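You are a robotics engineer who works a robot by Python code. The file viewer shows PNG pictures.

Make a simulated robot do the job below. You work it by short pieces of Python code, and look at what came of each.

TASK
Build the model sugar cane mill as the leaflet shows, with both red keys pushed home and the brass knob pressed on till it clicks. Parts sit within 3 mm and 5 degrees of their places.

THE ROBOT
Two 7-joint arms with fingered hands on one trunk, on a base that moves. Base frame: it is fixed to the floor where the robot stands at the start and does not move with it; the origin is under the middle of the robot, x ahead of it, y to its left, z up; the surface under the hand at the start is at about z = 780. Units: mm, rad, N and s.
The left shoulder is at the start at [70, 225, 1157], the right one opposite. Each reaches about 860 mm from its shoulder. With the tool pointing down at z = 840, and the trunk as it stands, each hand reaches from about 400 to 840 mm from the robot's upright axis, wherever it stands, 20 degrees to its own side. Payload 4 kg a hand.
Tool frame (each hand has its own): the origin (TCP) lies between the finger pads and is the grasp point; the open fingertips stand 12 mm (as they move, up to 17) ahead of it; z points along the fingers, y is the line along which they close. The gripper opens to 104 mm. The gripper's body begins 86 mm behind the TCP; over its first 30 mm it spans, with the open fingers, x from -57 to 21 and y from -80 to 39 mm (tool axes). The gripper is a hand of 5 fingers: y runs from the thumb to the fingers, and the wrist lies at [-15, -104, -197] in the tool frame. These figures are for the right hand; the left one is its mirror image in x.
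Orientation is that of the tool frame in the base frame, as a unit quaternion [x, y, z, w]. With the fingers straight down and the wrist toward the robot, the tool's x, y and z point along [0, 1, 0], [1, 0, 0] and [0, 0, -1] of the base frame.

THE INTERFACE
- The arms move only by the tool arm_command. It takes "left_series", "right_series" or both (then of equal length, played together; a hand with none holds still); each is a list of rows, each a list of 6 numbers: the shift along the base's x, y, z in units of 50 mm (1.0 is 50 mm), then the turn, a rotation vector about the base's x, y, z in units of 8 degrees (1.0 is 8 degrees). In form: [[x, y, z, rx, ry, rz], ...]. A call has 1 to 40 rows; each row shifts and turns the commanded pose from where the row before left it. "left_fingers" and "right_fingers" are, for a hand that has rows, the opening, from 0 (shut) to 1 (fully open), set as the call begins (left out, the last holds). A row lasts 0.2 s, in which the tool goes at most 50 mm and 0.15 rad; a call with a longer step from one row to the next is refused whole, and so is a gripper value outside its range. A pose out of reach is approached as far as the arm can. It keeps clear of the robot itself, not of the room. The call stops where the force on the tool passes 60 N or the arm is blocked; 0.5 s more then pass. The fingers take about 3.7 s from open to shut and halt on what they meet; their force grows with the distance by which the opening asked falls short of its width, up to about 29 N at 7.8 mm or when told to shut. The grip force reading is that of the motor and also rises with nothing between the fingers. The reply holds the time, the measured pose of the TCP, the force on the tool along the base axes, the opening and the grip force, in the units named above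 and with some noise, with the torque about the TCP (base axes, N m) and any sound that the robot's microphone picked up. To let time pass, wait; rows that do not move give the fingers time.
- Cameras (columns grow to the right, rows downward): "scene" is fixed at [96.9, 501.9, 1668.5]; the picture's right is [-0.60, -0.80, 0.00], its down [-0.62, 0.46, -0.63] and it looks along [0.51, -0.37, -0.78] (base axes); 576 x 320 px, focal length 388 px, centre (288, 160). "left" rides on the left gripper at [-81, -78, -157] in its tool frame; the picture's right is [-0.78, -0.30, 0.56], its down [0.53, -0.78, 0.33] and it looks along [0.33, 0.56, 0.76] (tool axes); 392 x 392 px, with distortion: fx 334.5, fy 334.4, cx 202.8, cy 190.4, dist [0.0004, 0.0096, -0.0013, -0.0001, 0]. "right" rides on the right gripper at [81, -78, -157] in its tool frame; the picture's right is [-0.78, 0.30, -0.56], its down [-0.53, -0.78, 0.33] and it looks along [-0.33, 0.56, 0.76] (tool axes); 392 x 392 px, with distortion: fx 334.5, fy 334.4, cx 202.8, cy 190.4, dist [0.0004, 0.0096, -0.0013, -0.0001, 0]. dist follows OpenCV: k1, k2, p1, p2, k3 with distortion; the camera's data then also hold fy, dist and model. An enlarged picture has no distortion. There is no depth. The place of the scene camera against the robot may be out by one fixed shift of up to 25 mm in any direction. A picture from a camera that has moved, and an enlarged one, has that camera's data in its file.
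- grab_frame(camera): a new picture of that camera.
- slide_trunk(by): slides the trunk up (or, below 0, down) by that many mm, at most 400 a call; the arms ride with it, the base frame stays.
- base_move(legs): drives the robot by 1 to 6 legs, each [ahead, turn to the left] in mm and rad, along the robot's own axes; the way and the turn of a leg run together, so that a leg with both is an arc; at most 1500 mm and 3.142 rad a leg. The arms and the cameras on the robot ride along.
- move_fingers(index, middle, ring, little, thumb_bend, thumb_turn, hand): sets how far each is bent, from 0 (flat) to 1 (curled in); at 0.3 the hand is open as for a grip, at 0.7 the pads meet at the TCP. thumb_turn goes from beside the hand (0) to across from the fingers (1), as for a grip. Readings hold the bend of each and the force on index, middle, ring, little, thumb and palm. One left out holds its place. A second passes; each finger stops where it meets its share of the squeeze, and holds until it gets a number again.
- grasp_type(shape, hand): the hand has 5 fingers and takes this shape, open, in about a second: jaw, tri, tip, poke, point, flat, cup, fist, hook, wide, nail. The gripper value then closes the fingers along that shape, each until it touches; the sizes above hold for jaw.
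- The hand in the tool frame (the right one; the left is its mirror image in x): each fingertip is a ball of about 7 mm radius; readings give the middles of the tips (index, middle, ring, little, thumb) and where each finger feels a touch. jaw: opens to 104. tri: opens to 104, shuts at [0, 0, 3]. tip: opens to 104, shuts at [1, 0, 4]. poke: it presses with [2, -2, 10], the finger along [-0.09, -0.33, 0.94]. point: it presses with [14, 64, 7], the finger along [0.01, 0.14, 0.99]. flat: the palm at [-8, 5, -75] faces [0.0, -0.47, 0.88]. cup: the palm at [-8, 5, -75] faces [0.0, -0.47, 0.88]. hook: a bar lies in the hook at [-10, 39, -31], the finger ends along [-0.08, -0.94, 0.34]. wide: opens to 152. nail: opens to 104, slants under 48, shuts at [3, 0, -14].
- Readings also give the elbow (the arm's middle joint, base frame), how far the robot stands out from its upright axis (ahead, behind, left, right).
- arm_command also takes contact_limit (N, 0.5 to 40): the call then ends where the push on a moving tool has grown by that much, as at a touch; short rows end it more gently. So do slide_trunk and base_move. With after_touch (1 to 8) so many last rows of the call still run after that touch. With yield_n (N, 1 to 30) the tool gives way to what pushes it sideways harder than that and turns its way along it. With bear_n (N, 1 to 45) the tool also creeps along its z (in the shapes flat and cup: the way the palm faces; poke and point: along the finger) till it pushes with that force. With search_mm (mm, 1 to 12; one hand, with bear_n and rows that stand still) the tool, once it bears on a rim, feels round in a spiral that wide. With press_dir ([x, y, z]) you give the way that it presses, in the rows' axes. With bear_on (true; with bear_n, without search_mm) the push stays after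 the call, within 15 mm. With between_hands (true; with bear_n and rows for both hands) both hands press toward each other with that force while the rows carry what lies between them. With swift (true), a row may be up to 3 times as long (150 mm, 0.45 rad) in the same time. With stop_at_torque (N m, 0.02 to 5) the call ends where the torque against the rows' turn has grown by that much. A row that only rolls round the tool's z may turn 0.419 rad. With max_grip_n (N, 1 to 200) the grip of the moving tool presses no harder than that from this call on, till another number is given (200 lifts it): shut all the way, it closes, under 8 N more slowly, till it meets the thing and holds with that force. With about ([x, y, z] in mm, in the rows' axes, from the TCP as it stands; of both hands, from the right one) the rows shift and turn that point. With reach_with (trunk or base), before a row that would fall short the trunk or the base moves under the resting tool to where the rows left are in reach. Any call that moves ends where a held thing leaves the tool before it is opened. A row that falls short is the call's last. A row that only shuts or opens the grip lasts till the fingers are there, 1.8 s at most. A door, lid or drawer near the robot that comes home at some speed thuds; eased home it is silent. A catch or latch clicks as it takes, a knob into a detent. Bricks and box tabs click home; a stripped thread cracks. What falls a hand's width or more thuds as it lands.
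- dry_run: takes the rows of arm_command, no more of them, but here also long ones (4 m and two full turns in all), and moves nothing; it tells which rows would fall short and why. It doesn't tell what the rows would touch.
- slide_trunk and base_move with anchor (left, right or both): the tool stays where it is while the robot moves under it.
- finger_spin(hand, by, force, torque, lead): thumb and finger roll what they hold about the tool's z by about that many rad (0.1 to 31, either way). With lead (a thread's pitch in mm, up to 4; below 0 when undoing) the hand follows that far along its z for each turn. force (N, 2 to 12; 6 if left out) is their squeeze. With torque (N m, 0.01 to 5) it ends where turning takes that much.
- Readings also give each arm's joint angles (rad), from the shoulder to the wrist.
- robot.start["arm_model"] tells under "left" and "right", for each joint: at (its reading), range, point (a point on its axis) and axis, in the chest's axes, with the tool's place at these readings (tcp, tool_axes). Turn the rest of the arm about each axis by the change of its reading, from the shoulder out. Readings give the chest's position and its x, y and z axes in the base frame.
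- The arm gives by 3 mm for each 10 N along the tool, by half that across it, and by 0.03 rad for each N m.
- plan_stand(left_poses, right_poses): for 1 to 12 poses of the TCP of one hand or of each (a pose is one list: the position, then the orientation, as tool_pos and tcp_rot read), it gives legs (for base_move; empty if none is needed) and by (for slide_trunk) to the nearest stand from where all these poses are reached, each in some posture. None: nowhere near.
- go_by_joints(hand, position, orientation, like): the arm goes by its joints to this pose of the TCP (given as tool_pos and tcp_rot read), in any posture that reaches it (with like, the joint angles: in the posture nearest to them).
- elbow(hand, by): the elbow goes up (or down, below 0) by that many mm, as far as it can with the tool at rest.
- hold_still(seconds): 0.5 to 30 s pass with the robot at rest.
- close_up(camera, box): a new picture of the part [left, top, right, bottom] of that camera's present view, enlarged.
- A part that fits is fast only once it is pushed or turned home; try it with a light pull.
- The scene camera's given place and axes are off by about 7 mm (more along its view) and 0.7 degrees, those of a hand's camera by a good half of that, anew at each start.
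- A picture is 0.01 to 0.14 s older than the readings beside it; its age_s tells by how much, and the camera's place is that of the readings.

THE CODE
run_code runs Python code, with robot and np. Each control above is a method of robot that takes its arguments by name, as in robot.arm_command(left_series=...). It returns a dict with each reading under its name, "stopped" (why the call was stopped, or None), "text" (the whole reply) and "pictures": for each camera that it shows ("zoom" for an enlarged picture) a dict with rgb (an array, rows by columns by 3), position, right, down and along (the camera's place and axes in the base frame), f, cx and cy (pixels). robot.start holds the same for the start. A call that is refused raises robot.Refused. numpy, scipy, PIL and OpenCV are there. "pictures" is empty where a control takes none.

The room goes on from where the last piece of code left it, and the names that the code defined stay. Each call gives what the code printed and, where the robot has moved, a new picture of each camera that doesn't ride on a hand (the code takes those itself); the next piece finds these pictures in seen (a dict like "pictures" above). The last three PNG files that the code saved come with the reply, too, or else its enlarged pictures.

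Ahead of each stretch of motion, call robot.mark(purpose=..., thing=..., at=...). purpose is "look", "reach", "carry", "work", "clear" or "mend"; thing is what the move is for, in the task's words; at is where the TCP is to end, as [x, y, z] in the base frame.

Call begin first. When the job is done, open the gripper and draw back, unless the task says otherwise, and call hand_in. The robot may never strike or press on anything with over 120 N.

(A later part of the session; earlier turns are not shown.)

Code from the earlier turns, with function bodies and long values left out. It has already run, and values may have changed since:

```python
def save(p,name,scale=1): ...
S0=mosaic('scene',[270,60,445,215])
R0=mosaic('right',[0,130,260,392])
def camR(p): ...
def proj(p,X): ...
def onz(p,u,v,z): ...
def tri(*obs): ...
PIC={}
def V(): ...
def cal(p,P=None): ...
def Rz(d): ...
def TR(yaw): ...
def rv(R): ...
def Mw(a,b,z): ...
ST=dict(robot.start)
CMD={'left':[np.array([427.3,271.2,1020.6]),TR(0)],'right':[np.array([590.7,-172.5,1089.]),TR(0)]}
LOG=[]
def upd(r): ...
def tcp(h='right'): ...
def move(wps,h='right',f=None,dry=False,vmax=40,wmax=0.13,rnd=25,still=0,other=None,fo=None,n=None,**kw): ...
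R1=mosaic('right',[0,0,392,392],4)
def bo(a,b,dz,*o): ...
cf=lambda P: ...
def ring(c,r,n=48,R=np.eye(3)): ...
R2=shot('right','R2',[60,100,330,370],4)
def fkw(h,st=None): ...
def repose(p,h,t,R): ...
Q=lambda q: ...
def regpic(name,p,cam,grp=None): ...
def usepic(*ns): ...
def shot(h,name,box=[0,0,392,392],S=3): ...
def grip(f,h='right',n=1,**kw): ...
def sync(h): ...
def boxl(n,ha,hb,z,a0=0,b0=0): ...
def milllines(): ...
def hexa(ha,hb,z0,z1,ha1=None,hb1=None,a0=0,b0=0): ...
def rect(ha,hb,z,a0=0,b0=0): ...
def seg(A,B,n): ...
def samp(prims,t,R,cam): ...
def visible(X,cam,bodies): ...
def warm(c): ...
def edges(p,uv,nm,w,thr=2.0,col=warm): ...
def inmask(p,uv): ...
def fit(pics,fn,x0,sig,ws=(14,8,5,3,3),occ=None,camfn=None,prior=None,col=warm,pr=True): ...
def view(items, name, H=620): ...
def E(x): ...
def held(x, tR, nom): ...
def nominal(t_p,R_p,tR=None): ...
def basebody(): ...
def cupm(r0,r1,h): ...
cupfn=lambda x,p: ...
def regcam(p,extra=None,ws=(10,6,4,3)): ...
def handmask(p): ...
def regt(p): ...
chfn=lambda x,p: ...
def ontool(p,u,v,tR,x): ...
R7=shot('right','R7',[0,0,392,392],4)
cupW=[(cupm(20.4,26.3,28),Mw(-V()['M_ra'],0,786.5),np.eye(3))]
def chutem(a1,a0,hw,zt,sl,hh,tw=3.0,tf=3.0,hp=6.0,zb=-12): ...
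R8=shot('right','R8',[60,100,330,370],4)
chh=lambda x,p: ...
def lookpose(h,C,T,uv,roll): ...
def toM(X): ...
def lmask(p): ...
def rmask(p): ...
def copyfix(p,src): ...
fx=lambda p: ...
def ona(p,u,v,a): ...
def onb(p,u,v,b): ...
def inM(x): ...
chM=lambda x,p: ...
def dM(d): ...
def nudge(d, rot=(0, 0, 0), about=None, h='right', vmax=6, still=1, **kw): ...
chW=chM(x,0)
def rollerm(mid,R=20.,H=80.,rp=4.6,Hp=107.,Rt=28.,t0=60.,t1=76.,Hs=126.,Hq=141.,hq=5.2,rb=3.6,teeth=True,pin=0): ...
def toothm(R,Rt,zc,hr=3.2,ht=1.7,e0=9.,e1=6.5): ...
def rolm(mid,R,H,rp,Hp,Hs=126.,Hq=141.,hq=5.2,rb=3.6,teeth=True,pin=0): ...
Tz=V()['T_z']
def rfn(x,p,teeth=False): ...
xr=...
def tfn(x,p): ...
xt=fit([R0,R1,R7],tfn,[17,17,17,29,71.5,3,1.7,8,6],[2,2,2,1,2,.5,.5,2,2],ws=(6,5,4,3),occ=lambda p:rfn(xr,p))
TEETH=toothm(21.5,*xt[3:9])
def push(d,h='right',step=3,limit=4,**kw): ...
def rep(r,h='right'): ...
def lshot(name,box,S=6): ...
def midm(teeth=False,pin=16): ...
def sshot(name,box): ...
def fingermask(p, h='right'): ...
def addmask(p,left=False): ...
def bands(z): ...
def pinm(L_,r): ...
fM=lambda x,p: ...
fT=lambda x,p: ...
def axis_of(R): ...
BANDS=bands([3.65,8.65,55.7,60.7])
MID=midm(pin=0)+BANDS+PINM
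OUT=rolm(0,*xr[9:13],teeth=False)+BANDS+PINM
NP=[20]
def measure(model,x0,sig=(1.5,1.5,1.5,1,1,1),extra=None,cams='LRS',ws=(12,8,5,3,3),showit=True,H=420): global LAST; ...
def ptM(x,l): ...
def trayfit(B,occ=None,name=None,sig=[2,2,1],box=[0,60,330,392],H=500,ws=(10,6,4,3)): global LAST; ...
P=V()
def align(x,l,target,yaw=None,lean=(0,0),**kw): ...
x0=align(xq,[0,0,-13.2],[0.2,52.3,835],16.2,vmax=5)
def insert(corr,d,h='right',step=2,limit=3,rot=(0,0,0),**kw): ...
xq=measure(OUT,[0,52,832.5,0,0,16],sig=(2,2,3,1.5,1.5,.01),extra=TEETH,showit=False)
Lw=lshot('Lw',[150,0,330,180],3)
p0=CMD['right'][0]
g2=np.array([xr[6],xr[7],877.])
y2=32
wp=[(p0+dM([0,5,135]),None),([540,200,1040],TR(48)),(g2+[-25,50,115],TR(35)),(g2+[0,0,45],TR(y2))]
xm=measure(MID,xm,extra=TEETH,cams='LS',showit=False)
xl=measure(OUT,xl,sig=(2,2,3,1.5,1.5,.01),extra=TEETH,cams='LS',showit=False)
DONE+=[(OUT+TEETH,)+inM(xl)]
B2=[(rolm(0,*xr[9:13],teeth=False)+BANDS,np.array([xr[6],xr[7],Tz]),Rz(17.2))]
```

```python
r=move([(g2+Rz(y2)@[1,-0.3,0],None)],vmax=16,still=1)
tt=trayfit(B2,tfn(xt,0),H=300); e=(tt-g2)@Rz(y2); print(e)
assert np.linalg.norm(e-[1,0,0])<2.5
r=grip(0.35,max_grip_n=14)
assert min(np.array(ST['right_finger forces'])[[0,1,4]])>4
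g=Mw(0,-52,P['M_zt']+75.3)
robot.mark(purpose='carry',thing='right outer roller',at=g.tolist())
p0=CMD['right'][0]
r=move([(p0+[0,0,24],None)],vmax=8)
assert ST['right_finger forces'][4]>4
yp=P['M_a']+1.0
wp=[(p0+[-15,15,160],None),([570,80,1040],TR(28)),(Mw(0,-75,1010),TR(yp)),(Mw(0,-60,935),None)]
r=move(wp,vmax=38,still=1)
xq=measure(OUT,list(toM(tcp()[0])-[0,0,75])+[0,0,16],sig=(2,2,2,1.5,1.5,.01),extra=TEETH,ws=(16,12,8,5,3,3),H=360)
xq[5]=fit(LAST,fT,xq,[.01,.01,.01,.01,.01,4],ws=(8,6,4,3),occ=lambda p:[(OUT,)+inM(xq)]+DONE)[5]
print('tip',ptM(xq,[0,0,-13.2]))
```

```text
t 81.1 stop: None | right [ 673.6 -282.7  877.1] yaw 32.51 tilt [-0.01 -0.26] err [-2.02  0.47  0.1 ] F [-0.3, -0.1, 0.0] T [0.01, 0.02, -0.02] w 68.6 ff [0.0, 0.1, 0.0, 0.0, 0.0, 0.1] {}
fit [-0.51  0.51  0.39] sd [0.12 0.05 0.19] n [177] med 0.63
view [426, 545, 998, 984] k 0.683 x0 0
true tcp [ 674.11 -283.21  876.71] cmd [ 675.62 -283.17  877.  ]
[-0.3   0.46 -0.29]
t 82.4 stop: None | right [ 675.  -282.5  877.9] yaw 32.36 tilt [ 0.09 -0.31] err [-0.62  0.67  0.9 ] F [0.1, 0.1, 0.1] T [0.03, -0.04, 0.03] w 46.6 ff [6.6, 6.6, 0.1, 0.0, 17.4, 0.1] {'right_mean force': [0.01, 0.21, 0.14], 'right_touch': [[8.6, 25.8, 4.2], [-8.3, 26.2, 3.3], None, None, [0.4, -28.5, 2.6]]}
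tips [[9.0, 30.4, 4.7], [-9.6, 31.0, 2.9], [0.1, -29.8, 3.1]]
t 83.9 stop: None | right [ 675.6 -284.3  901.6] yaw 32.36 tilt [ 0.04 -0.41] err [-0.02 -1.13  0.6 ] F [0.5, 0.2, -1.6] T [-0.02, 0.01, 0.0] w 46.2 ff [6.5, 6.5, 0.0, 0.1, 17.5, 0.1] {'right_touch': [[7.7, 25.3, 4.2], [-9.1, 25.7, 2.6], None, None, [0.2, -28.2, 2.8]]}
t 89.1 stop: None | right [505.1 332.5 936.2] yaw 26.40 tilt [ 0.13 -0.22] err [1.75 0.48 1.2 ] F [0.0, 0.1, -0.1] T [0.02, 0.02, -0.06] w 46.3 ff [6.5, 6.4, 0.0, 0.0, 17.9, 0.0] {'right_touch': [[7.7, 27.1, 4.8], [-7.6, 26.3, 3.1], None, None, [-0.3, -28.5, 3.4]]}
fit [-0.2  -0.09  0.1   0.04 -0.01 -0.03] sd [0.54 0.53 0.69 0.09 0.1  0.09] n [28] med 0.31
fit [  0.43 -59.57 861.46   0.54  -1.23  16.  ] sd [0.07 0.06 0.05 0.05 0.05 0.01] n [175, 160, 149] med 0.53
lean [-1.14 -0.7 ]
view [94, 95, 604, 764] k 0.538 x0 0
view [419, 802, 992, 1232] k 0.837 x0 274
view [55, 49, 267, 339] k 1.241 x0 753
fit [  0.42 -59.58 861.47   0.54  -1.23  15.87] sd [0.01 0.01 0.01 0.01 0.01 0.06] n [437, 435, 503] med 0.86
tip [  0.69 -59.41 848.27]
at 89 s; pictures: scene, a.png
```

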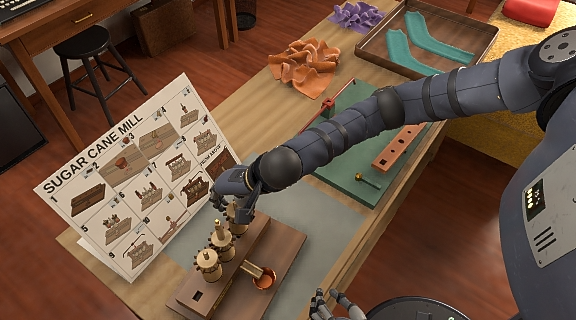

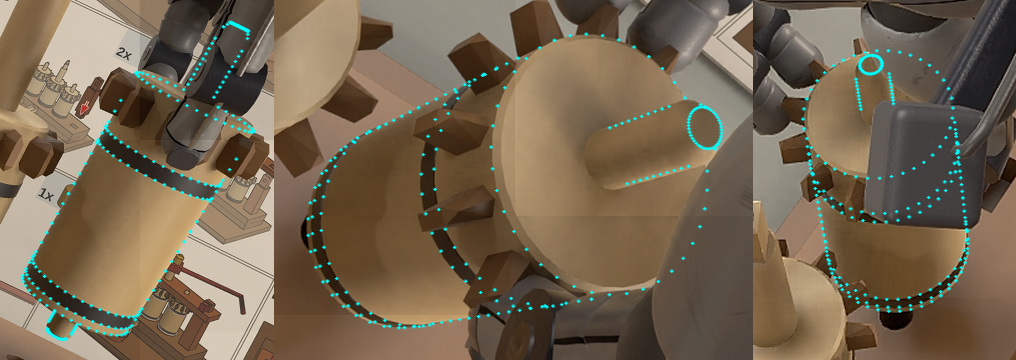

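```python
def dense(v,step=25):
    out=[]
    for a,b in zip(v,np.roll(v,-1,0)):
        n=max(1,int(np.linalg.norm(b-a)/step)); out+=[a+(b-a)*k/n for k in range(n)]
    return ('loop',np.array(out))
def regcam(p,extra=None,ws=(10,6,4,3),sig=[1,1,1,.12,.12,.12]):
    p.pop('fix',None)
    def camfn(x,q):
        q=dict(q);R=camR(q); q['position']=q['position']+R@x[:3]; q['right'],q['down'],q['along']=(R@E(x[3:6])).T; return q
    pr,t,R=basebody(); bb=(pr+[dense(pr[0][1][4:],40),dense(pr[1][1][4:],50)],t,R)
    x=fit([p],lambda x,p:[bb]+REG,np.zeros(6),sig,ws=ws,camfn=camfn,occ=(lambda p:extra) if extra else None)
    p['fix']=camfn(x,cal(p))
REG=[(MID,)+inM(xm),(OUT,)+inM(xl)]
x0=align(xq,[0,0,-13.2],[0.2,-52.4,835],16.2,vmax=5)
xq=measure(OUT,x0,sig=(2,2,2,1.5,1.5,.01),extra=TEETH,H=300)
xq[5]=fit(LAST,fT,xq,[.01,.01,.01,.01,.01,4],ws=(8,6,4,3),occ=lambda p:[(OUT,)+inM(xq)]+DONE)[5]
tp=ptM(xq,[0,0,-13.2]); print('tip',tp)
```

```text
t 90.5 stop: None | right [501.6 340.1 923.1] yaw 26.50 tilt [-1.07  0.66] err [0.53 0.21 1.4 ] F [-0.3, -0.3, -1.3] T [-0.05, -0.02, -0.04] w 46.3 ff [6.5, 6.6, 0.1, 0.0, 17.9, 0.0] {'right_touch': [[8.3, 26.1, 4.3], [-7.3, 25.4, 3.4], None, None, [-0.1, -28.5, 2.8]]}
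fit [-0.55 -0.17 -0.06  0.04  0.05 -0.04] sd [0.09 0.09 0.15 0.03 0.04 0.03] n [434] med 0.48
fit [ -1.25 -51.98 848.36   0.07   0.18  16.2 ] sd [0.07 0.06 0.05 0.05 0.06 0.01] n [176, 154, 115] med 0.49
lean [ 0.19 -0.04]
view [94, 91, 587, 751] k 0.455 x0 0
view [419, 802, 993, 1232] k 0.698 x0 224
view [51, 49, 269, 337] k 1.042 x0 624
fit [ -1.25 -51.98 848.36   0.07   0.18  15.66] sd [0.01 0.01 0.01 0.01 0.01 0.07] n [459, 433, 390] med 0.86
tip [ -1.29 -51.97 835.16]
at 91 s; pictures: scene, a.png
```

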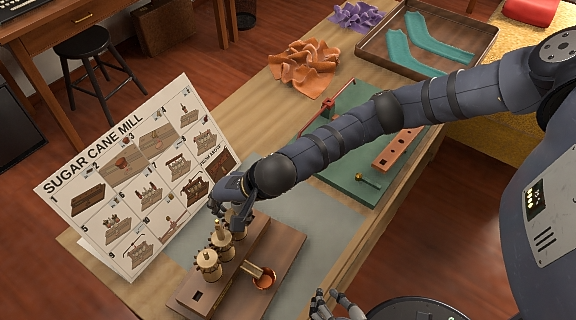

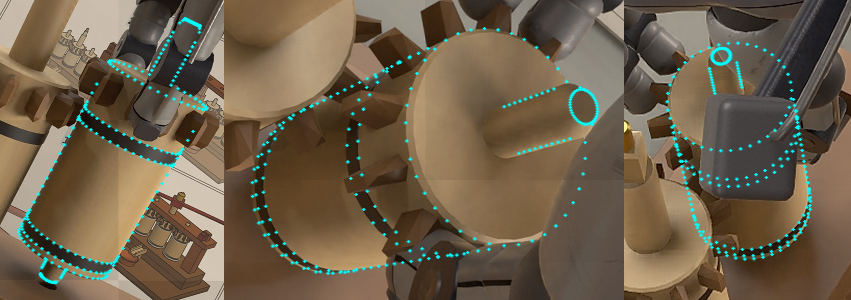

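```python
r=insert([1.4,0,-0.5],[0,0,-17.2])
xq=measure(OUT,[0,-52,832.5,0,0,16],sig=(2,2,3,1.5,1.5,.01),extra=TEETH,showit=False)
Lw=lshot('Lw',[170,20,360,200],3); save(Lw,'b.png')
```

```text
t 92.9 stop: None | right [502.7 341.4 906.2] yaw 26.40 tilt [-0.82  0.64] err [0.36 0.92 2.2 ] F [-0.4, -0.1, 2.1] T [0.0, 0.01, 0.01] w 46.3 ff [6.7, 6.6, 0.0, 0.0, 18.3, 0.0] {'right_touch': [[8.0, 26.2, 3.2], [-8.8, 26.3, 2.8], None, None, [0.3, -29.0, 3.5]]}
went 16.9
fit [-0.29 -0.31 -0.41 -0.04  0.12 -0.22] sd [0.09 0.08 0.12 0.03 0.04 0.03] n [432] med 0.51
fit [  0.32 -51.67 832.09   0.06   0.01  16.  ] sd [0.07 0.07 0.06 0.06 0.06 0.01] n [137, 132, 107] med 0.41
lean [ 0.02 -0.06]
at 93 s; pictures: scene, b.png
```

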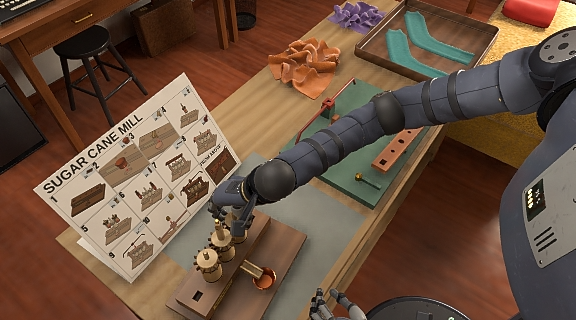

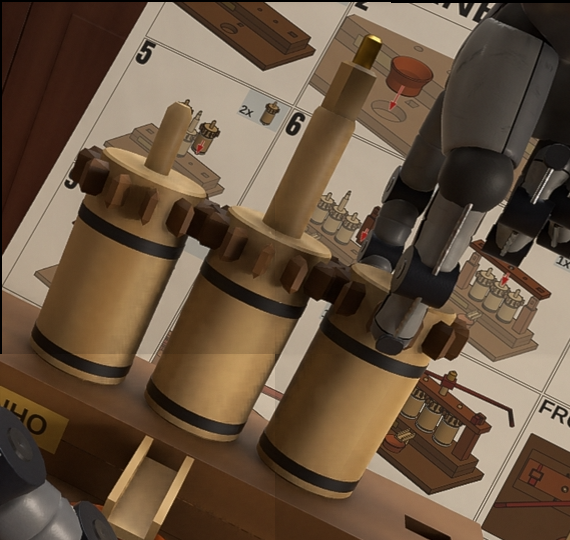

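```python
xrr=xq.copy(); p0=CMD['right'][0]
robot.mark(purpose='clear',thing='right outer roller',at=(p0+[0,0,70]).tolist())
grip(0.66)
def postm(ha=12.67,hb=13.83,hs=85.,ta=7.08,tb=9.94,hc=117.6,ht=120.,L_=0,ba=7.,bb=10.,ch=0.01):
    pr=[hexa(ha,hb,0,hs),hexa(ta,tb,hs,hc),hexa(ta,tb,hc,ht,ta-2.1,tb-1.9),('loop',np.array([[-ta,3.05,99.5],[-ta,-3.05,99.5],[-ta,-3.05,108.3],[-ta,3.05,108.3]]))]
    if L_: pr+=[hexa(ba,bb,-L_+ch,0)]
    if L_ and ch>0.1: pr+=[hexa(ba-ch,bb-ch,-L_,-L_+ch,ba,bb)]
    return pr
P=V()
BA_=[(postm(),np.array([P['PA_x'],P['PA_y'],Tz]),Rz(P['PA_a']))]; BB_=[(postm(),np.array([P['PB_x'],P['PB_y'],Tz]),Rz(P['PB_a']))]
gA=np.array([P['PA_x'],P['PA_y'],880.])
robot.mark(purpose='reach',thing='left post',at=gA.tolist())
wp=[(p0+dM([0,-5,95]),None),(gA+[-30,90,125],TR(19)),(gA+[0,0,75],TR(16.7))]
r=move(wp,vmax=45,still=1)
xrr=measure(OUT,xrr,sig=(2,2,3,1.5,1.5,.01),extra=TEETH,cams='LS',showit=False)
DONE+=[(OUT+TEETH,)+inM(xrr)]; REG+=[(OUT,)+inM(xrr)]
tt=trayfit(BA_+BB_,H=0); Rp=LAST[0]
pfn=lambda x,p:[(postm(*x[6:13]),np.array([x[i],x[i+1],Tz])+(x[13:16] if p is Rp else 0),Rz(x[i+2])) for i in (0,3)]
xp=fit([R1,S0,Rp],pfn,[P['PA_x'],P['PA_y'],17,P['PB_x'],P['PB_y'],17,12.67,13.83,85,7.08,9.94,117.6,120,0,0,0],[1,1,1,1,1,1,.3,.3,1,.3,.3,1,1,1,1,1],ws=(8,6,4,3,3))
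view([(Rp,pfn(xp,Rp),None)],'a.png',H=500)
```

```text
t 94.0 stop: None | right [501.9 341.  905.2] yaw 26.40 tilt [-0.82  0.64] err [-0.44  0.52  1.2 ] F [-0.8, 0.3, 0.1] T [0.01, -0.04, -0.02] w 69.7 ff [0.0, 0.0, 0.1, 0.0, 0.0, 0.1] {'right_mean force': [-0.11, -0.31, 0.84]}
tips [[8.8, 41.8, 3.9], [-9.9, 42.5, 3.6], [0.4, -43.3, 3.1]]
t 97.2 stop: None | right [602.9 -44.2 956.7] yaw 16.99 tilt [ 0.37 -0.27] err [ 0.88 -0.2   1.7 ] F [-0.2, 0.4, 0.3] T [-0.03, -0.02, 0.01] w 69.6 ff [0.0, 0.1, 0.0, 0.1, 0.1, 0.0] {}
fit [  0.18 -51.61 832.32   0.12  -0.11  16.  ] sd [0.15 0.09 0.05 0.08 0.12 0.01] n [232, 182] med 0.44
lean [-0.09 -0.13]
fit [ 0.69 -0.53  0.34] sd [0.06 0.03 0.14] n [463] med 0.45
true tcp [602.21 -43.67 956.36] cmd [602.02 -44.   955.  ]
fit [601.94 -43.89  16.74 581.71  23.19  16.53  12.55  14.09  86.05   7.09  10.02 117.91 119.96   0.62  -0.52   0.51] sd [0.07 0.04 0.2  0.06 0.04 0.19 0.07 0.05 0.14 0.03 0.02 0.09 0.11 0.09 0.04 0.19] n [480, 474, 469] med 0.39
view [14, 452, 776, 998] k 0.916 x0 0
at 97 s; pictures: scene, a.png
```

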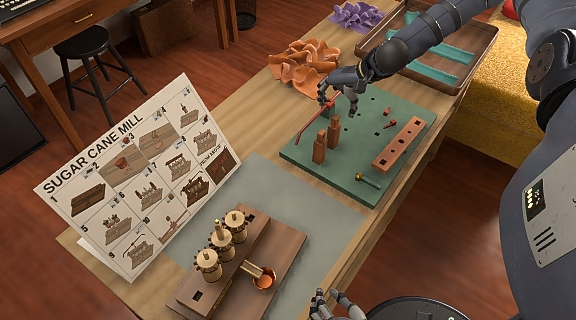

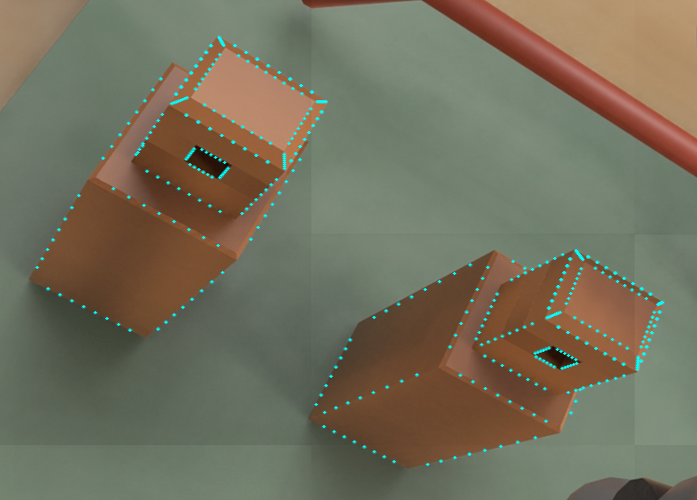

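```python
def postm(L_=0,ba=7.05,bb=10.,ch=0.01,ha=12.6,hb=14.05):
    ta,tb=7.07,10.0
    pr=[hexa(ha,hb,0.6,85.3),hexa(ta,tb,86,117.6),hexa(ta,tb,117.6,120.1,ta-2.5,tb-2.5),('loop',np.array([[-ta,3.05,99.5],[-ta,-3.05,99.5],[-ta,-3.05,108.3],[-ta,3.05,108.3]]))]
    if L_: pr+=[hexa(ba,bb,-L_+ch,0.6)]
    if L_ and ch>0.1: pr+=[hexa(ba-ch,bb-ch,-L_,-L_+ch,ba,bb)]
    return pr
BA_=[(postm(),np.array([xp[0],xp[1],Tz]),Rz(xp[2]))]; BB_=[(postm(),np.array([xp[3],xp[4],Tz]),Rz(xp[5]))]
gA=np.array([xp[0],xp[1],879.])
r=move([(gA+[0.2,0,0],TR(16.5))],f=0.38,vmax=18,still=1)
tt=trayfit(BA_+BB_,H=300); e=(tt-gA)@Rz(16.7); print(e)
assert np.linalg.norm(e[:2])<2.3
r=grip(0.1,max_grip_n=14)
assert min(np.array(ST['right_finger forces'])[[0,1,4]])>3
g=Mw(0,108,P['M_zt']+77.7)
robot.mark(purpose='carry',thing='left post',at=g.tolist())
p0=CMD['right'][0]
r=move([(p0+[0,0,28],None)],vmax=8)
S_=sshot('Sp',[290,90,386,180]); R_=shot('right','Rg',[0,60,330,392],4)
B=[(postm(16),BA_[0][1]+[0,0,28],BA_[0][2])]
view([(R_,B,None),(S_,B,None)],'a.png',H=420)
```

```text
t 98.9 stop: None | right [601.1 -43.4 880.6] yaw 16.58 tilt [ 0.28 -0.21] err [-1.04  0.49  1.6 ] F [-0.4, -0.9, 0.1] T [0.01, -0.03, -0.02] w 40.0 ff [0.0, 0.0, 0.1, 0.0, 0.1, 0.0] {}
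fit [-0.15  0.44  0.16] sd [0.08 0.03 0.12] n [307] med 0.63
view [78, 192, 1085, 953] k 0.394 x0 0
true tcp [601.25 -43.84 880.44] cmd [602.14 -43.89 879.  ]
[-0.65  0.25  1.44]
t 100.2 stop: None | right [601.3 -43.4 880.8] yaw 16.58 tilt [ 0.21 -0.3 ] err [-0.84  0.49  1.8 ] F [0.4, 0.3, -0.1] T [0.0, 0.02, -0.01] w 22.5 ff [6.3, 6.4, 0.0, 0.0, 12.5, 0.0] {'right_mean force': [0.06, -0.36, 0.43], 'right_touch': [[8.5, 11.9, 3.6], [-9.2, 11.9, 2.8], None, None, [-0.5, -13.9, 2.1]]}
tips [[8.9, 17.5, 3.9], [-9.2, 17.1, 4.2], [-0.3, -18.9, 1.8]]
t 101.8 stop: None | right [601.1 -44.2 908.7] yaw 16.58 tilt [ 0.28 -0.21] err [-1.04 -0.31  1.7 ] F [0.1, -0.3, -1.3] T [0.03, 0.0, 0.01] w 22.5 ff [6.3, 6.2, 0.0, 0.0, 12.6, 0.0] {'right_touch': [[9.6, 12.5, 3.7], [-8.6, 12.1, 3.8], None, None, [-0.2, -13.7, 1.8]]}
view [441, 539, 1082, 952] k 1.017 x0 0
view [179, 56, 349, 373] k 1.325 x0 651
at 102 s; pictures: scene, a.png
```

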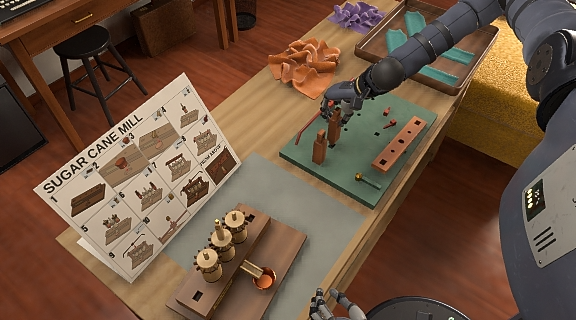

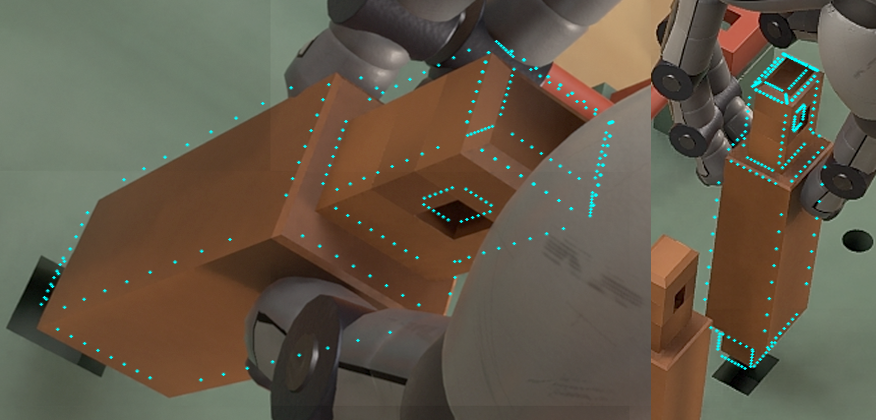

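```python
wp=[(p0+[0,0,150],None),([540,230,1108],TR(22)),(Mw(0,112,1108),TR(25)),(Mw(0,112,1000),None),(Mw(1,109,940),None)]
move(wp,dry=True)
r=move(wp,vmax=38,still=1)
xq=measure(postm(16),list(toM(tcp()[0])-[1.5,0,79.5])+[0,0,0],sig=(2,2,2,1.5,1.5,1.5),ws=(16,12,8,5,3,3),showit=False)
x=fit(LAST,lambda x,p:[(postm(*x[6:9]),)+inM(x)],np.r_[xq,16,7.05,10],[1,1,1,1,1,1,3,.05,.5],ws=(12,8,5,3,3),occ=lambda p:DONE+[basebody()])
B=[(postm(*x[6:9]),)+inM(x)]
view([(p,B,None) for p in LAST],'a.png',H=400)
uv=proj(fx(LAST[0]),Mw(*ptM(x,[0,0,-16]))); view([(LAST[0],None,[uv[0]-100,uv[1]-90,uv[0]+100,uv[1]+110])],'b.png',H=500)
```

```text
24 rows: every row is in reach
right 
t 107.4 stop: None | right [433.8 486.6 941.4] yaw 25.32 tilt [-0.28 -0.23] err [1.05 1.03 1.4 ] F [0.3, 0.6, -1.0] T [0.0, 0.01, 0.02] w 21.0 ff [6.2, 6.0, 0.0, 0.0, 12.4, 0.0] {'right_touch': [[9.7, 11.7, 4.4], [-8.1, 12.2, 3.7], None, None, [1.4, -13.9, 2.5]]}
fit [-0.29  0.   -0.48  0.03  0.04  0.11] sd [0.4  0.3  0.18 0.06 0.07 0.04] n [319] med 0.43
fit [  1.8  110.09 863.08  -0.01  -0.77  -0.02] sd [0.1  0.07 0.12 0.07 0.06 0.28] n [72, 97, 48] med 0.51
lean [-0.77  0.01]
fit [  1.76 110.12 863.09   0.    -0.76   0.02  15.34   7.05  10.04] sd [0.1  0.07 0.13 0.07 0.06 0.27 0.19 0.05 0.09] n [76, 97, 49] med 0.50
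view [95, 0, 521, 711] k 0.563 x0 0
view [436, 797, 1080, 1197] k 1.000 x0 239
view [44, 50, 277, 352] k 1.325 x0 883
view [87, 559, 287, 759] k 2.500 x0 0
at 107 s; pictures: scene, a.png, b.png
```

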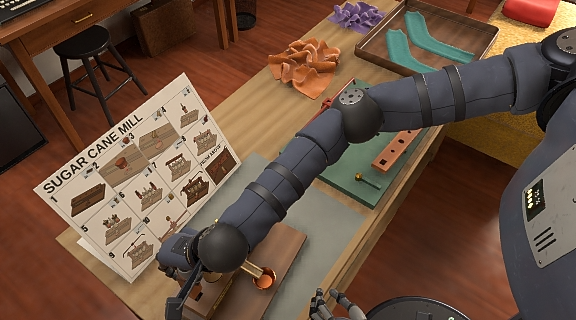

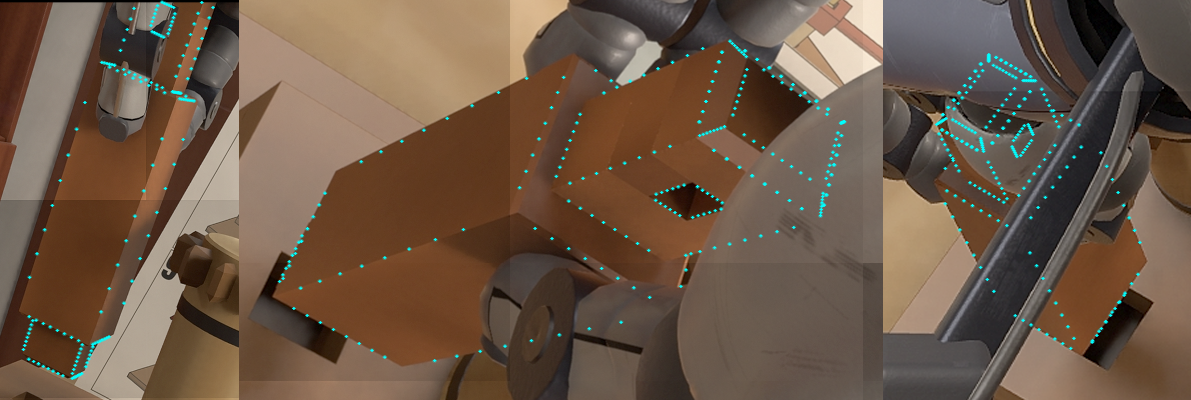

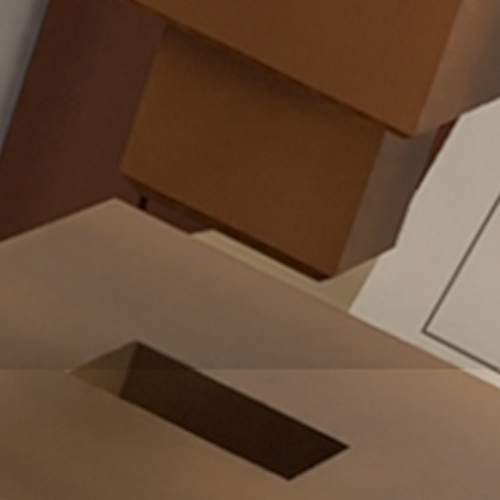

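```python
POST=postm(16,ch=1.0)
x0=align(xq,[0,0,-16],[0,108.06,835],0,vmax=5)
xq=measure(POST,x0,sig=(2,2,2,1,1,1),H=300); tp=ptM(xq,[0,0,-16]); print('tip',tp)
```

```text
t 108.4 stop: None | right [433.2 483.9 929.3] yaw 25.32 tilt [-0.26  0.44] err [0.25 0.5  1.4 ] F [1.1, -0.8, -0.9] T [0.01, 0.04, 0.01] w 19.6 ff [6.2, 6.4, 0.1, 0.0, 12.5, 0.0] {'right_touch': [[9.5, 13.2, 3.9], [-8.5, 11.5, 4.0], None, None, [1.2, -14.1, 2.5]]}
fit [-0.05  0.02 -0.05 -0.04  0.06  0.05] sd [0.41 0.32 0.19 0.06 0.07 0.04] n [258] med 0.47
fit [ -1.12 105.86 850.66  -1.12   0.53  -0.61] sd [0.11 0.07 0.08 0.07 0.06 0.27] n [132, 103, 66] med 0.63
lean [0.54 1.11]
view [100, 0, 516, 779] k 0.385 x0 0
view [444, 788, 1077, 1202] k 0.725 x0 160
view [45, 44, 284, 341] k 1.010 x0 618
tip [ -1.27 105.55 834.67]
at 108 s; pictures: scene, a.png
```

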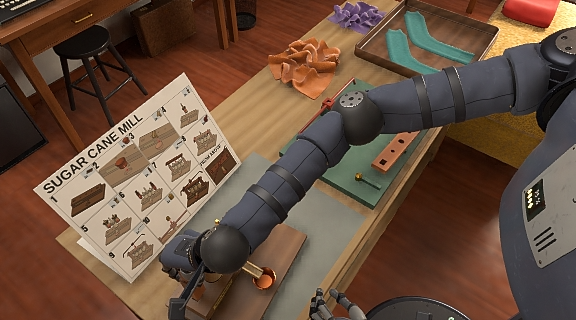

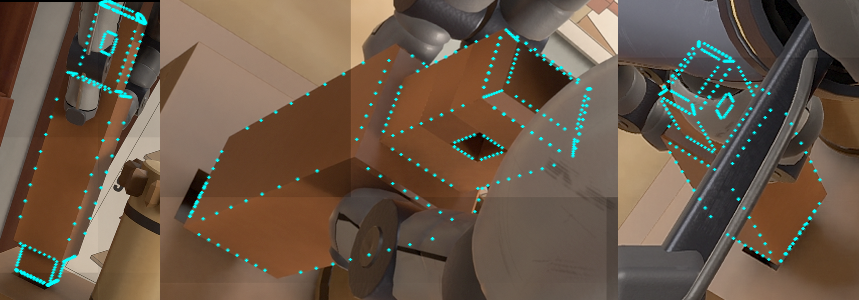

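```python
for l in LOG[-4:]: print(l['right_grip_width'],l['right_grasp_force'],l['right_fingertips'],l['right_bend'])
Ra,Rb=PIC[f'R{NP[0]-1}'],PIC[f'R{NP[0]}']
view([(Ra,None,[420,650,1120,1300]),(Rb,None,[420,650,1120,1300])],'a.png',H=650)
```

```text
22.5 13.9 [[8.9, 17.5, 3.9], [-9.2, 17.1, 4.2], [-24.4, -6.5, -60.4], [-35.8, -7.9, -67.4], [-0.3, -18.9, 1.8]] [0.63, 0.63, 0.98, 1.0, 0.6, 1.0]
22.5 13.7 [[8.9, 17.5, 3.9], [-9.2, 17.1, 4.2], [-25.8, -4.1, -65.6], [-36.4, -4.7, -71.3], [-0.3, -18.9, 1.8]] [0.63, 0.63, 1.0, 1.0, 0.6, 1.0]
21.0 13.8 [[8.9, 17.5, 3.9], [-8.0, 16.5, 4.2], [-25.8, -4.1, -65.6], [-36.4, -4.7, -71.3], [1.2, -18.5, 3.6]] [0.63, 0.63, 1.0, 1.0, 0.61, 1.0]
19.6 14.3 [[8.9, 17.5, 3.9], [-8.0, 16.5, 4.2], [-25.8, -4.1, -65.6], [-36.4, -4.7, -71.3], [1.2, -18.5, 3.6]] [0.62, 0.62, 1.0, 1.0, 0.61, 1.0]
view [420, 650, 1120, 1300] k 1.000 x0 0
view [420, 650, 1120, 1300] k 1.000 x0 700
at 108 s; pictures: a.png
```

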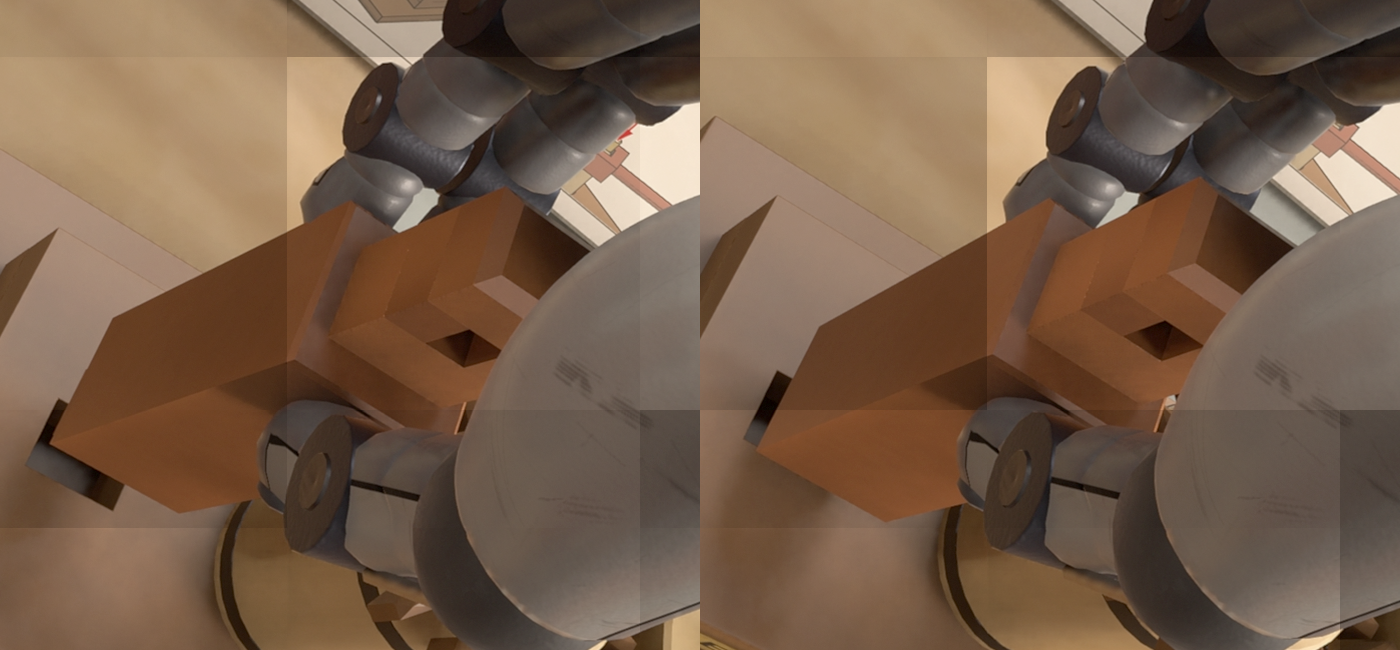

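```python
x0=align(xq,[0,0,-16],[0,108.06,834.5],0,vmax=5)
xq=measure(POST,x0,sig=(2,2,2,1,1,1),H=300); tp=ptM(xq,[0,0,-16]); print('tip',tp)
```

```text
t 109.3 stop: None | right [432.1 485.1 929.6] yaw 25.83 tilt [1.03 0.57] err [-0.9   0.92  1.84] F [0.3, 0.6, -0.9] T [-0.01, 0.0, 0.0] w 19.6 ff [6.0, 6.5, 0.0, 0.1, 12.6, 0.0] {'right_touch': [[9.2, 13.1, 4.4], [-7.4, 11.2, 4.0], None, None, [1.3, -14.3, 3.3]]}
fit [ 0.34 -0.21  0.51 -0.05  0.09 -0.06] sd [0.41 0.32 0.19 0.06 0.07 0.04] n [275] med 0.55
fit [ -0.66 108.54 851.06  -0.01   0.19  -0.25] sd [0.1  0.06 0.08 0.06 0.06 0.25] n [131, 109, 64] med 0.50
lean [0.19 0.01]
view [89, 0, 514, 771] k 0.389 x0 0
view [444, 788, 1077, 1203] k 0.723 x0 165
view [45, 45, 279, 348] k 0.990 x0 622
tip [ -0.71 108.54 835.06]
at 109 s; pictures: scene, a.png
```

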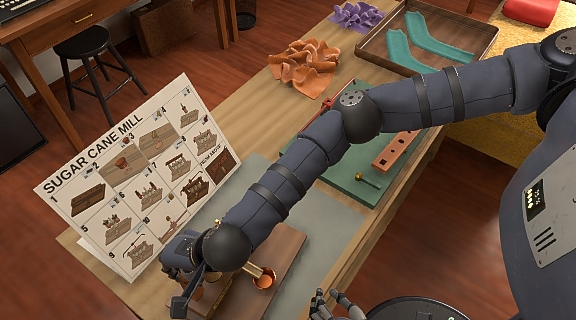

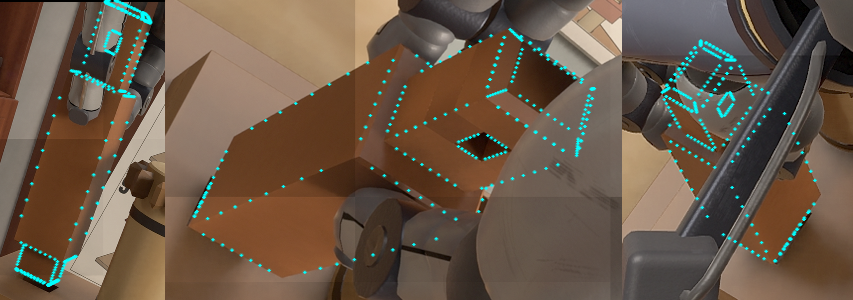

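```python
r=insert([0.7,-0.4,-0.5],[0,0,-21],limit=4)
z=xq[2]+tcp()[0][2]-LOG[-2]['right_tool_pos'][2]
xq=measure(POST,[0,108,z,0,0,0],sig=(2,2,3,1,1,1),H=300)
```

```text
t 111.9 stop: None | right [433.2 484.7 910.4] yaw 25.73 tilt [0.97 0.47] err [-0.6   0.58  4.14] F [-0.2, 0.0, 2.0] T [0.01, -0.07, 0.02] w 21.0 ff [6.5, 7.0, 0.1, 0.1, 13.3, 0.0] {'right_touch': [[8.1, 13.0, 4.2], [-8.3, 11.8, 4.5], None, None, [-0.1, -13.7, 2.1]]}
went 19.2
LEFT MOVED 0.4690415759823284
fit [-0.14 -0.4   0.41  0.03  0.05 -0.05] sd [0.39 0.32 0.22 0.07 0.07 0.04] n [217] med 0.47
fit [ -0.51 107.82 832.    -0.29   0.96  -0.26] sd [0.11 0.09 0.14 0.08 0.07 0.28] n [38, 88, 49] med 0.37
lean [0.96 0.28]
view [95, 69, 509, 854] k 0.382 x0 0
view [445, 782, 1080, 1208] k 0.704 x0 158
view [42, 43, 276, 340] k 1.010 x0 605
at 112 s; pictures: scene, a.png
```

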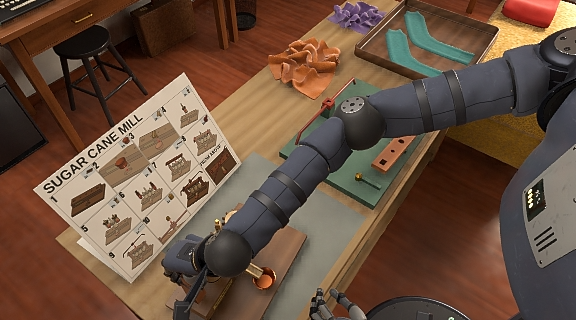

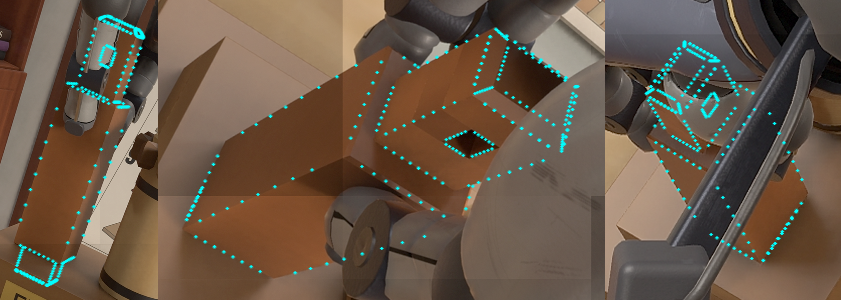

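```python
xpl=xq.copy(); p0=CMD['right'][0]
robot.mark(purpose='clear',thing='left post',at=(p0+[0,0,110]).tolist())
grip(0.38)
gB=np.array([xp[3],xp[4],878.])
robot.mark(purpose='reach',thing='right post',at=gB.tolist())
wp=[(p0+dM([0,3,140]),None),([520,250,1040],TR(21)),(gB+[-8,30,115],TR(17)),(gB+[0.5,0,70],TR(16.5)),(gB+[0.5,0,55],None)]
r=move(wp,vmax=45,still=1)
xpl=measure(postm(),[0,108,832,0,0,0],sig=(2,2,1,1,1,1),cams='LS',showit=False)
DONE+=[(postm(),)+inM(xpl)]; REG+=[(postm(),)+inM(xpl)]
tt=trayfit(BB_,H=300); print((tt-gB)@Rz(16.5))
```

```text
t 113.4 stop: None | right [433.3 484.1 907.9] yaw 25.83 tilt [1.   0.73] err [-0.5  -0.02  1.64] F [-0.2, 0.0, 0.1] T [0.01, 0.01, 0.02] w 38.1 ff [0.0, 0.0, 0.0, 0.0, 0.0, 0.0] {'right_mean force': [-0.23, -0.28, 1.34]}
tips [[9.6, 27.1, 3.9], [-8.3, 27.2, 4.3], [-0.6, -28.6, 3.0]]
t 117.4 stop: None | right [580.3  24.2 934.1] yaw 16.93 tilt [ 0.09 -0.07] err [-1.91  1.01  1.1 ] F [0.2, 0.5, -0.4] T [0.01, 0.02, 0.01] w 38.1 ff [0.1, 0.0, 0.0, 0.0, 0.1, 0.0] {}
fit [ -0.66 107.75 832.3    0.04   0.19  -0.4 ] sd [0.2  0.11 0.04 0.06 0.11 0.28] n [217, 253] med 0.35
lean [ 0.19 -0.04]
fit [-1.31  0.76  1.38] sd [0.2  0.1  0.35] n [227] med 0.44
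view [353, 649, 854, 983] k 0.898 x0 0
true tcp [581.61  23.44 932.72] cmd [582.21  23.19 933.  ]
[-0.02  0.27 54.72]
at 117 s; pictures: scene, a.png
```

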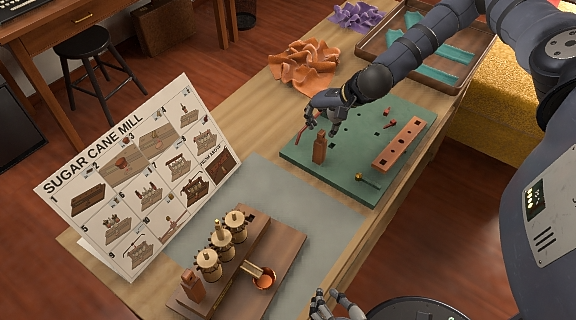

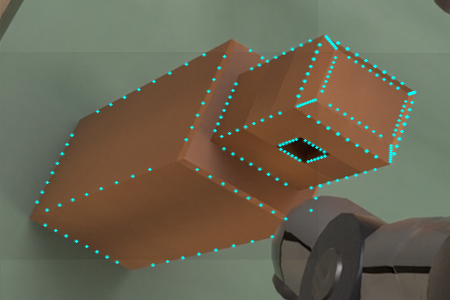

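```python
r=move([(gB+[0.8,0,0],None)],vmax=18,still=1)
tt=trayfit(BB_,H=300); e=(tt-gB)@Rz(16.5); print(e)
assert np.linalg.norm(e[:2])<2.3
r=grip(0.1,max_grip_n=14)
assert min(np.array(ST['right_finger forces'])[[0,1,4]])>3
g=Mw(0,-108,P['M_zt']+77)
robot.mark(purpose='carry',thing='right post',at=g.tolist())
p0=CMD['right'][0]; hg=tt[2]-Tz
r=move([(p0+[0,0,26],None)],vmax=8)
assert ST['right_finger forces'][4]>4
wp=[(p0+[0,8,85],None),(Mw(0,-125,975),TR(25)),(Mw(1,-108.5,936),None)]
r=move(wp,vmax=34,still=1)
xq=measure(POST,list(toM(tcp()[0])-[1.5,0,hg])+[0,0,0],sig=(2,2,2,1.5,1.5,1.5),ws=(16,12,8,5,3,3),H=300); tp=ptM(xq,[0,0,-16]); print('tip',tp)
```

```text
t 119.0 stop: None | right [582.1  22.7 878.6] yaw 16.42 tilt [ 0.18 -0.14] err [-0.41 -0.49  0.6 ] F [0.0, -0.8, 0.0] T [0.01, 0.0, -0.01] w 38.1 ff [0.0, 0.0, 0.0, 0.0, 0.1, 0.1] {}
fit [-1.12 -0.28 -0.16] sd [0.18 0.09 0.26] n [130] med 0.51
view [441, 547, 1086, 960] k 0.726 x0 0
true tcp [583.22  22.98 878.76] cmd [582.51  23.19 878.  ]
[ 1.39 -0.62  0.76]
t 120.3 stop: None | right [582.   22.8 878.5] yaw 16.42 tilt [ 0.09 -0.07] err [-0.51 -0.39  0.5 ] F [-1.0, 0.4, 0.1] T [0.01, 0.01, -0.01] w 18.9 ff [7.6, 6.6, 0.1, 0.1, 14.3, 0.0] {'right_mean force': [0.06, -0.06, 0.35], 'right_touch': [[7.3, 11.1, 4.6], [-7.6, 11.8, 4.6], None, None, [-0.2, -14.8, 3.3]]}
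tips [[9.0, 15.9, 4.2], [-7.3, 15.9, 4.0], [-0.2, -19.2, 2.9]]
t 121.8 stop: None | right [582.1  23.8 904.3] yaw 16.42 tilt [ 0.18 -0.14] err [-0.41  0.61  0.3 ] F [-0.2, 0.4, -0.4] T [0.0, 0.01, 0.0] w 18.8 ff [7.6, 6.7, 0.0, 0.1, 14.3, 0.0] {'right_touch': [[8.4, 11.6, 3.9], [-8.2, 12.1, 3.6], None, None, [-0.3, -14.2, 2.4]]}
t 124.9 stop: None | right [524.5 288.3 938.7] yaw 25.32 tilt [ 0.13 -0.22] err [-0.28 -0.2   2.7 ] F [0.4, -0.4, -0.6] T [-0.03, 0.03, -0.02] w 19.1 ff [8.2, 6.5, 0.0, 0.0, 14.6, 0.0] {'right_touch': [[8.3, 11.8, 4.0], [-7.7, 11.8, 3.8], None, None, [-0.3, -13.7, 3.9]]}
fit [-0.67 -0.09  0.6  -0.01 -0.25  0.06] sd [0.19 0.18 0.19 0.05 0.05 0.06] n [351] med 0.91
fit [  -1.58 -107.68  861.1    -0.5    -0.07    1.37] sd [0.11 0.06 0.08 0.05 0.05 0.24] n [123, 108, 143] med 0.51
lean [-0.07  0.5 ]
view [90, 92, 618, 880] k 0.381 x0 0
view [439, 791, 1086, 1205] k 0.725 x0 201
view [48, 53, 234, 375] k 0.932 x0 669
tip [  -1.56 -107.81  845.1 ]
at 125 s; pictures: scene, a.png
```

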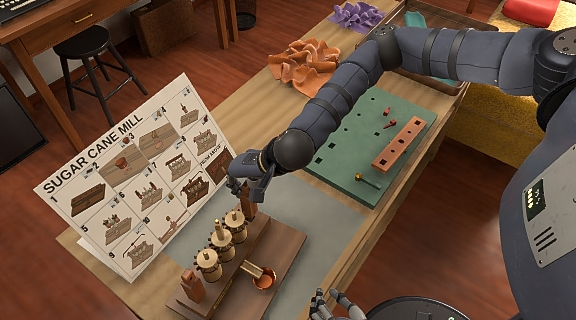

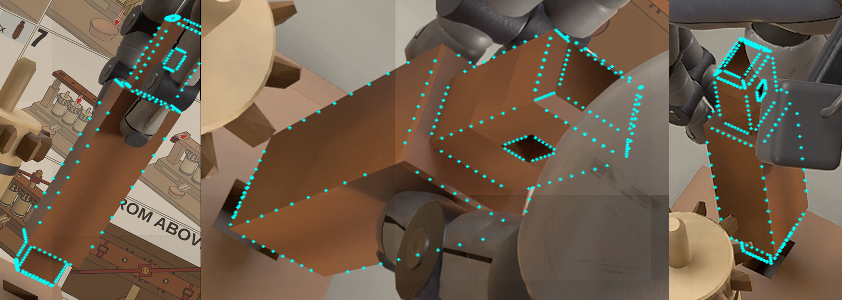

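```python
x0=align(xq,[0,0,-16],[0.3,-108.06,835],0,vmax=5)
xq=measure(POST,x0,sig=(2,2,2,1,1,1),H=300); tp=ptM(xq,[0,0,-16]); print('tip',tp)
c=np.array([0,-108.06])-tp[:2]
if np.abs(c).max()<1.5 and np.abs(xq[3:]).max()<1.2:
    r=insert([c[0],c[1],-0.5],[0,0,832-xq[2]-1],limit=4)
    z=xq[2]+tcp()[0][2]-LOG[-2]['right_tool_pos'][2]
    xq=measure(postm(),[0,-108,z,0,0,0],sig=(2,2,3,1,1,1),H=300)
```

```text
t 126.0 stop: None | right [526.5 289.  927.9] yaw 23.92 tilt [0.48 0.1 ] err [-0.52  0.68  2.02] F [-0.3, -0.5, 0.0] T [0.01, 0.0, 0.02] w 19.1 ff [8.1, 6.5, 0.0, 0.0, 14.5, 0.0] {'right_touch': [[7.7, 11.5, 3.9], [-8.3, 12.7, 3.5], None, None, [-0.5, -13.9, 3.0]]}
fit [-0.4   0.44 -0.16  0.05 -0.06 -0.08] sd [0.14 0.14 0.12 0.04 0.04 0.05] n [425] med 0.46
fit [   0.25 -108.45  850.62   -0.2     0.11   -0.03] sd [0.11 0.06 0.09 0.05 0.05 0.25] n [119, 106, 116] med 0.42
lean [0.11 0.2 ]
view [97, 98, 648, 867] k 0.390 x0 0
view [439, 792, 1085, 1205] k 0.726 x0 214
view [47, 47, 233, 367] k 0.938 x0 683
tip [   0.22 -108.5   834.62]
t 128.5 stop: None | right [526.3 289.  909.2] yaw 23.92 tilt [0.63 0.13] err [-0.33  0.37  3.44] F [0.2, -0.8, 2.8] T [-0.04, 0.04, -0.02] w 19.2 ff [7.9, 6.4, 0.1, 0.0, 15.1, 0.1] {'right_touch': [[7.9, 11.0, 4.2], [-7.8, 11.9, 4.3], None, None, [0.5, -13.9, 3.0]]}
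went 18.7
LEFT MOVED 0.4690415759823284
fit [-0.55  0.33 -0.32  0.06  0.05 -0.12] sd [0.12 0.13 0.1  0.04 0.04 0.05] n [417] med 0.47
fit [  -0.02 -108.26  832.1     0.04    0.34    0.1 ] sd [0.13 0.11 0.2  0.08 0.07 0.27] n [38, 82, 87] med 0.36
lean [ 0.34 -0.04]
view [95, 95, 644, 787] k 0.434 x0 0
view [444, 791, 1087, 1206] k 0.723 x0 238
view [46, 45, 230, 351] k 0.980 x0 702
at 129 s; pictures: scene, a.png
```

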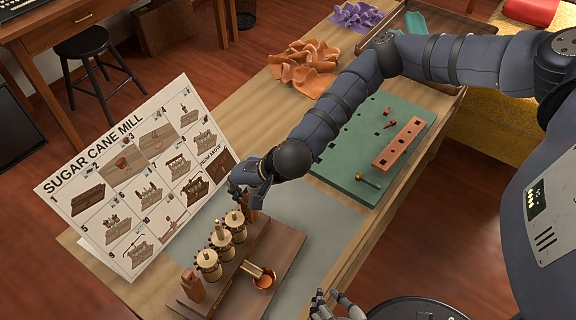

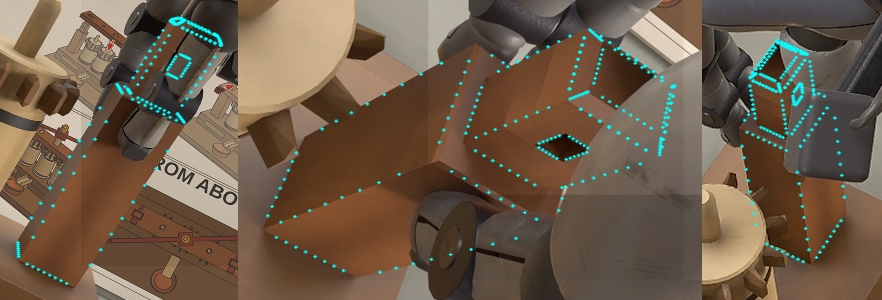

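```python
xpr=xq.copy()
def beamm(ha=21.7,hb=131.2,t=14.,qa=7.66,qb=10.55,rm=8.7,ro=5.9):
    h=hexa(ha,hb,0,t); v=h[1]
    return [h,dense(v[4:],45),dense(v[:4],45),rect(qa,qb,t,0,108.06),rect(qa,qb,t,0,-108.06),('ring',[0,0,t],rm),('ring',[0,52,t],ro),('ring',[0,-52,t],ro)]
S10=shot('scene','S10',[335,95,445,200],6)
bfn=lambda x,p:[(beamm(*x[6:14]),x[:3],Rz(x[5])@E([x[3],x[4],0]))]
P=V()
xb=fit([R1,R2,R7,R8,S10],bfn,[P['B_x'],P['B_y']+1.2,812.8,5.2,0,14.7,21.7,131.5,14,7.66,10.55,8.7,5.9],[2,2,2,1,1,1,.5,1,1,.5,.5,1,1],ws=(10,8,5,3,3))
Rb=Rz(xb[5])@E([xb[3],xb[4],0])
for o in [((cal(R7),396,952),(cal(R0),219,1440)),((cal(R7),373,990),(cal(R0),279,1441))]:
    X,e=tri(*o); print((X-xb[:3])@Rz(xb[5]),X[2],e)
for uv in [(155,815),(124,852)]: print((onz(cal(R7),*uv,813.3)-xb[:3])@Rz(xb[5]))
view([(R7,bfn(xb,0),None),(S10,bfn(xb,0),[0,0,660,630])],'a.png',H=630)
```

```text
fit [ 479.22 -197.1   813.4     5.19    0.18   14.66   21.94  132.09   13.54    7.67   10.55    8.67    5.64] sd [0.08 0.06 0.26 0.06 0.35 0.03 0.03 0.08 0.26 0.08 0.11 0.07 0.06] n [122, 27, 160, 49, 288] med 0.33
[29.47 12.12 -1.33] 812.0659675672305 [0.2, 0.2]
[29.72  2.23 -0.89] 812.5113670261848 [0.5, 0.5]
[-26.33   9.89  -0.1 ]
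[-26.59   0.28  -0.1 ]
view [0, 367, 669, 1568] k 0.525 x0 0
view [0, 0, 660, 630] k 1.000 x0 350
at 129 s; pictures: a.png
```

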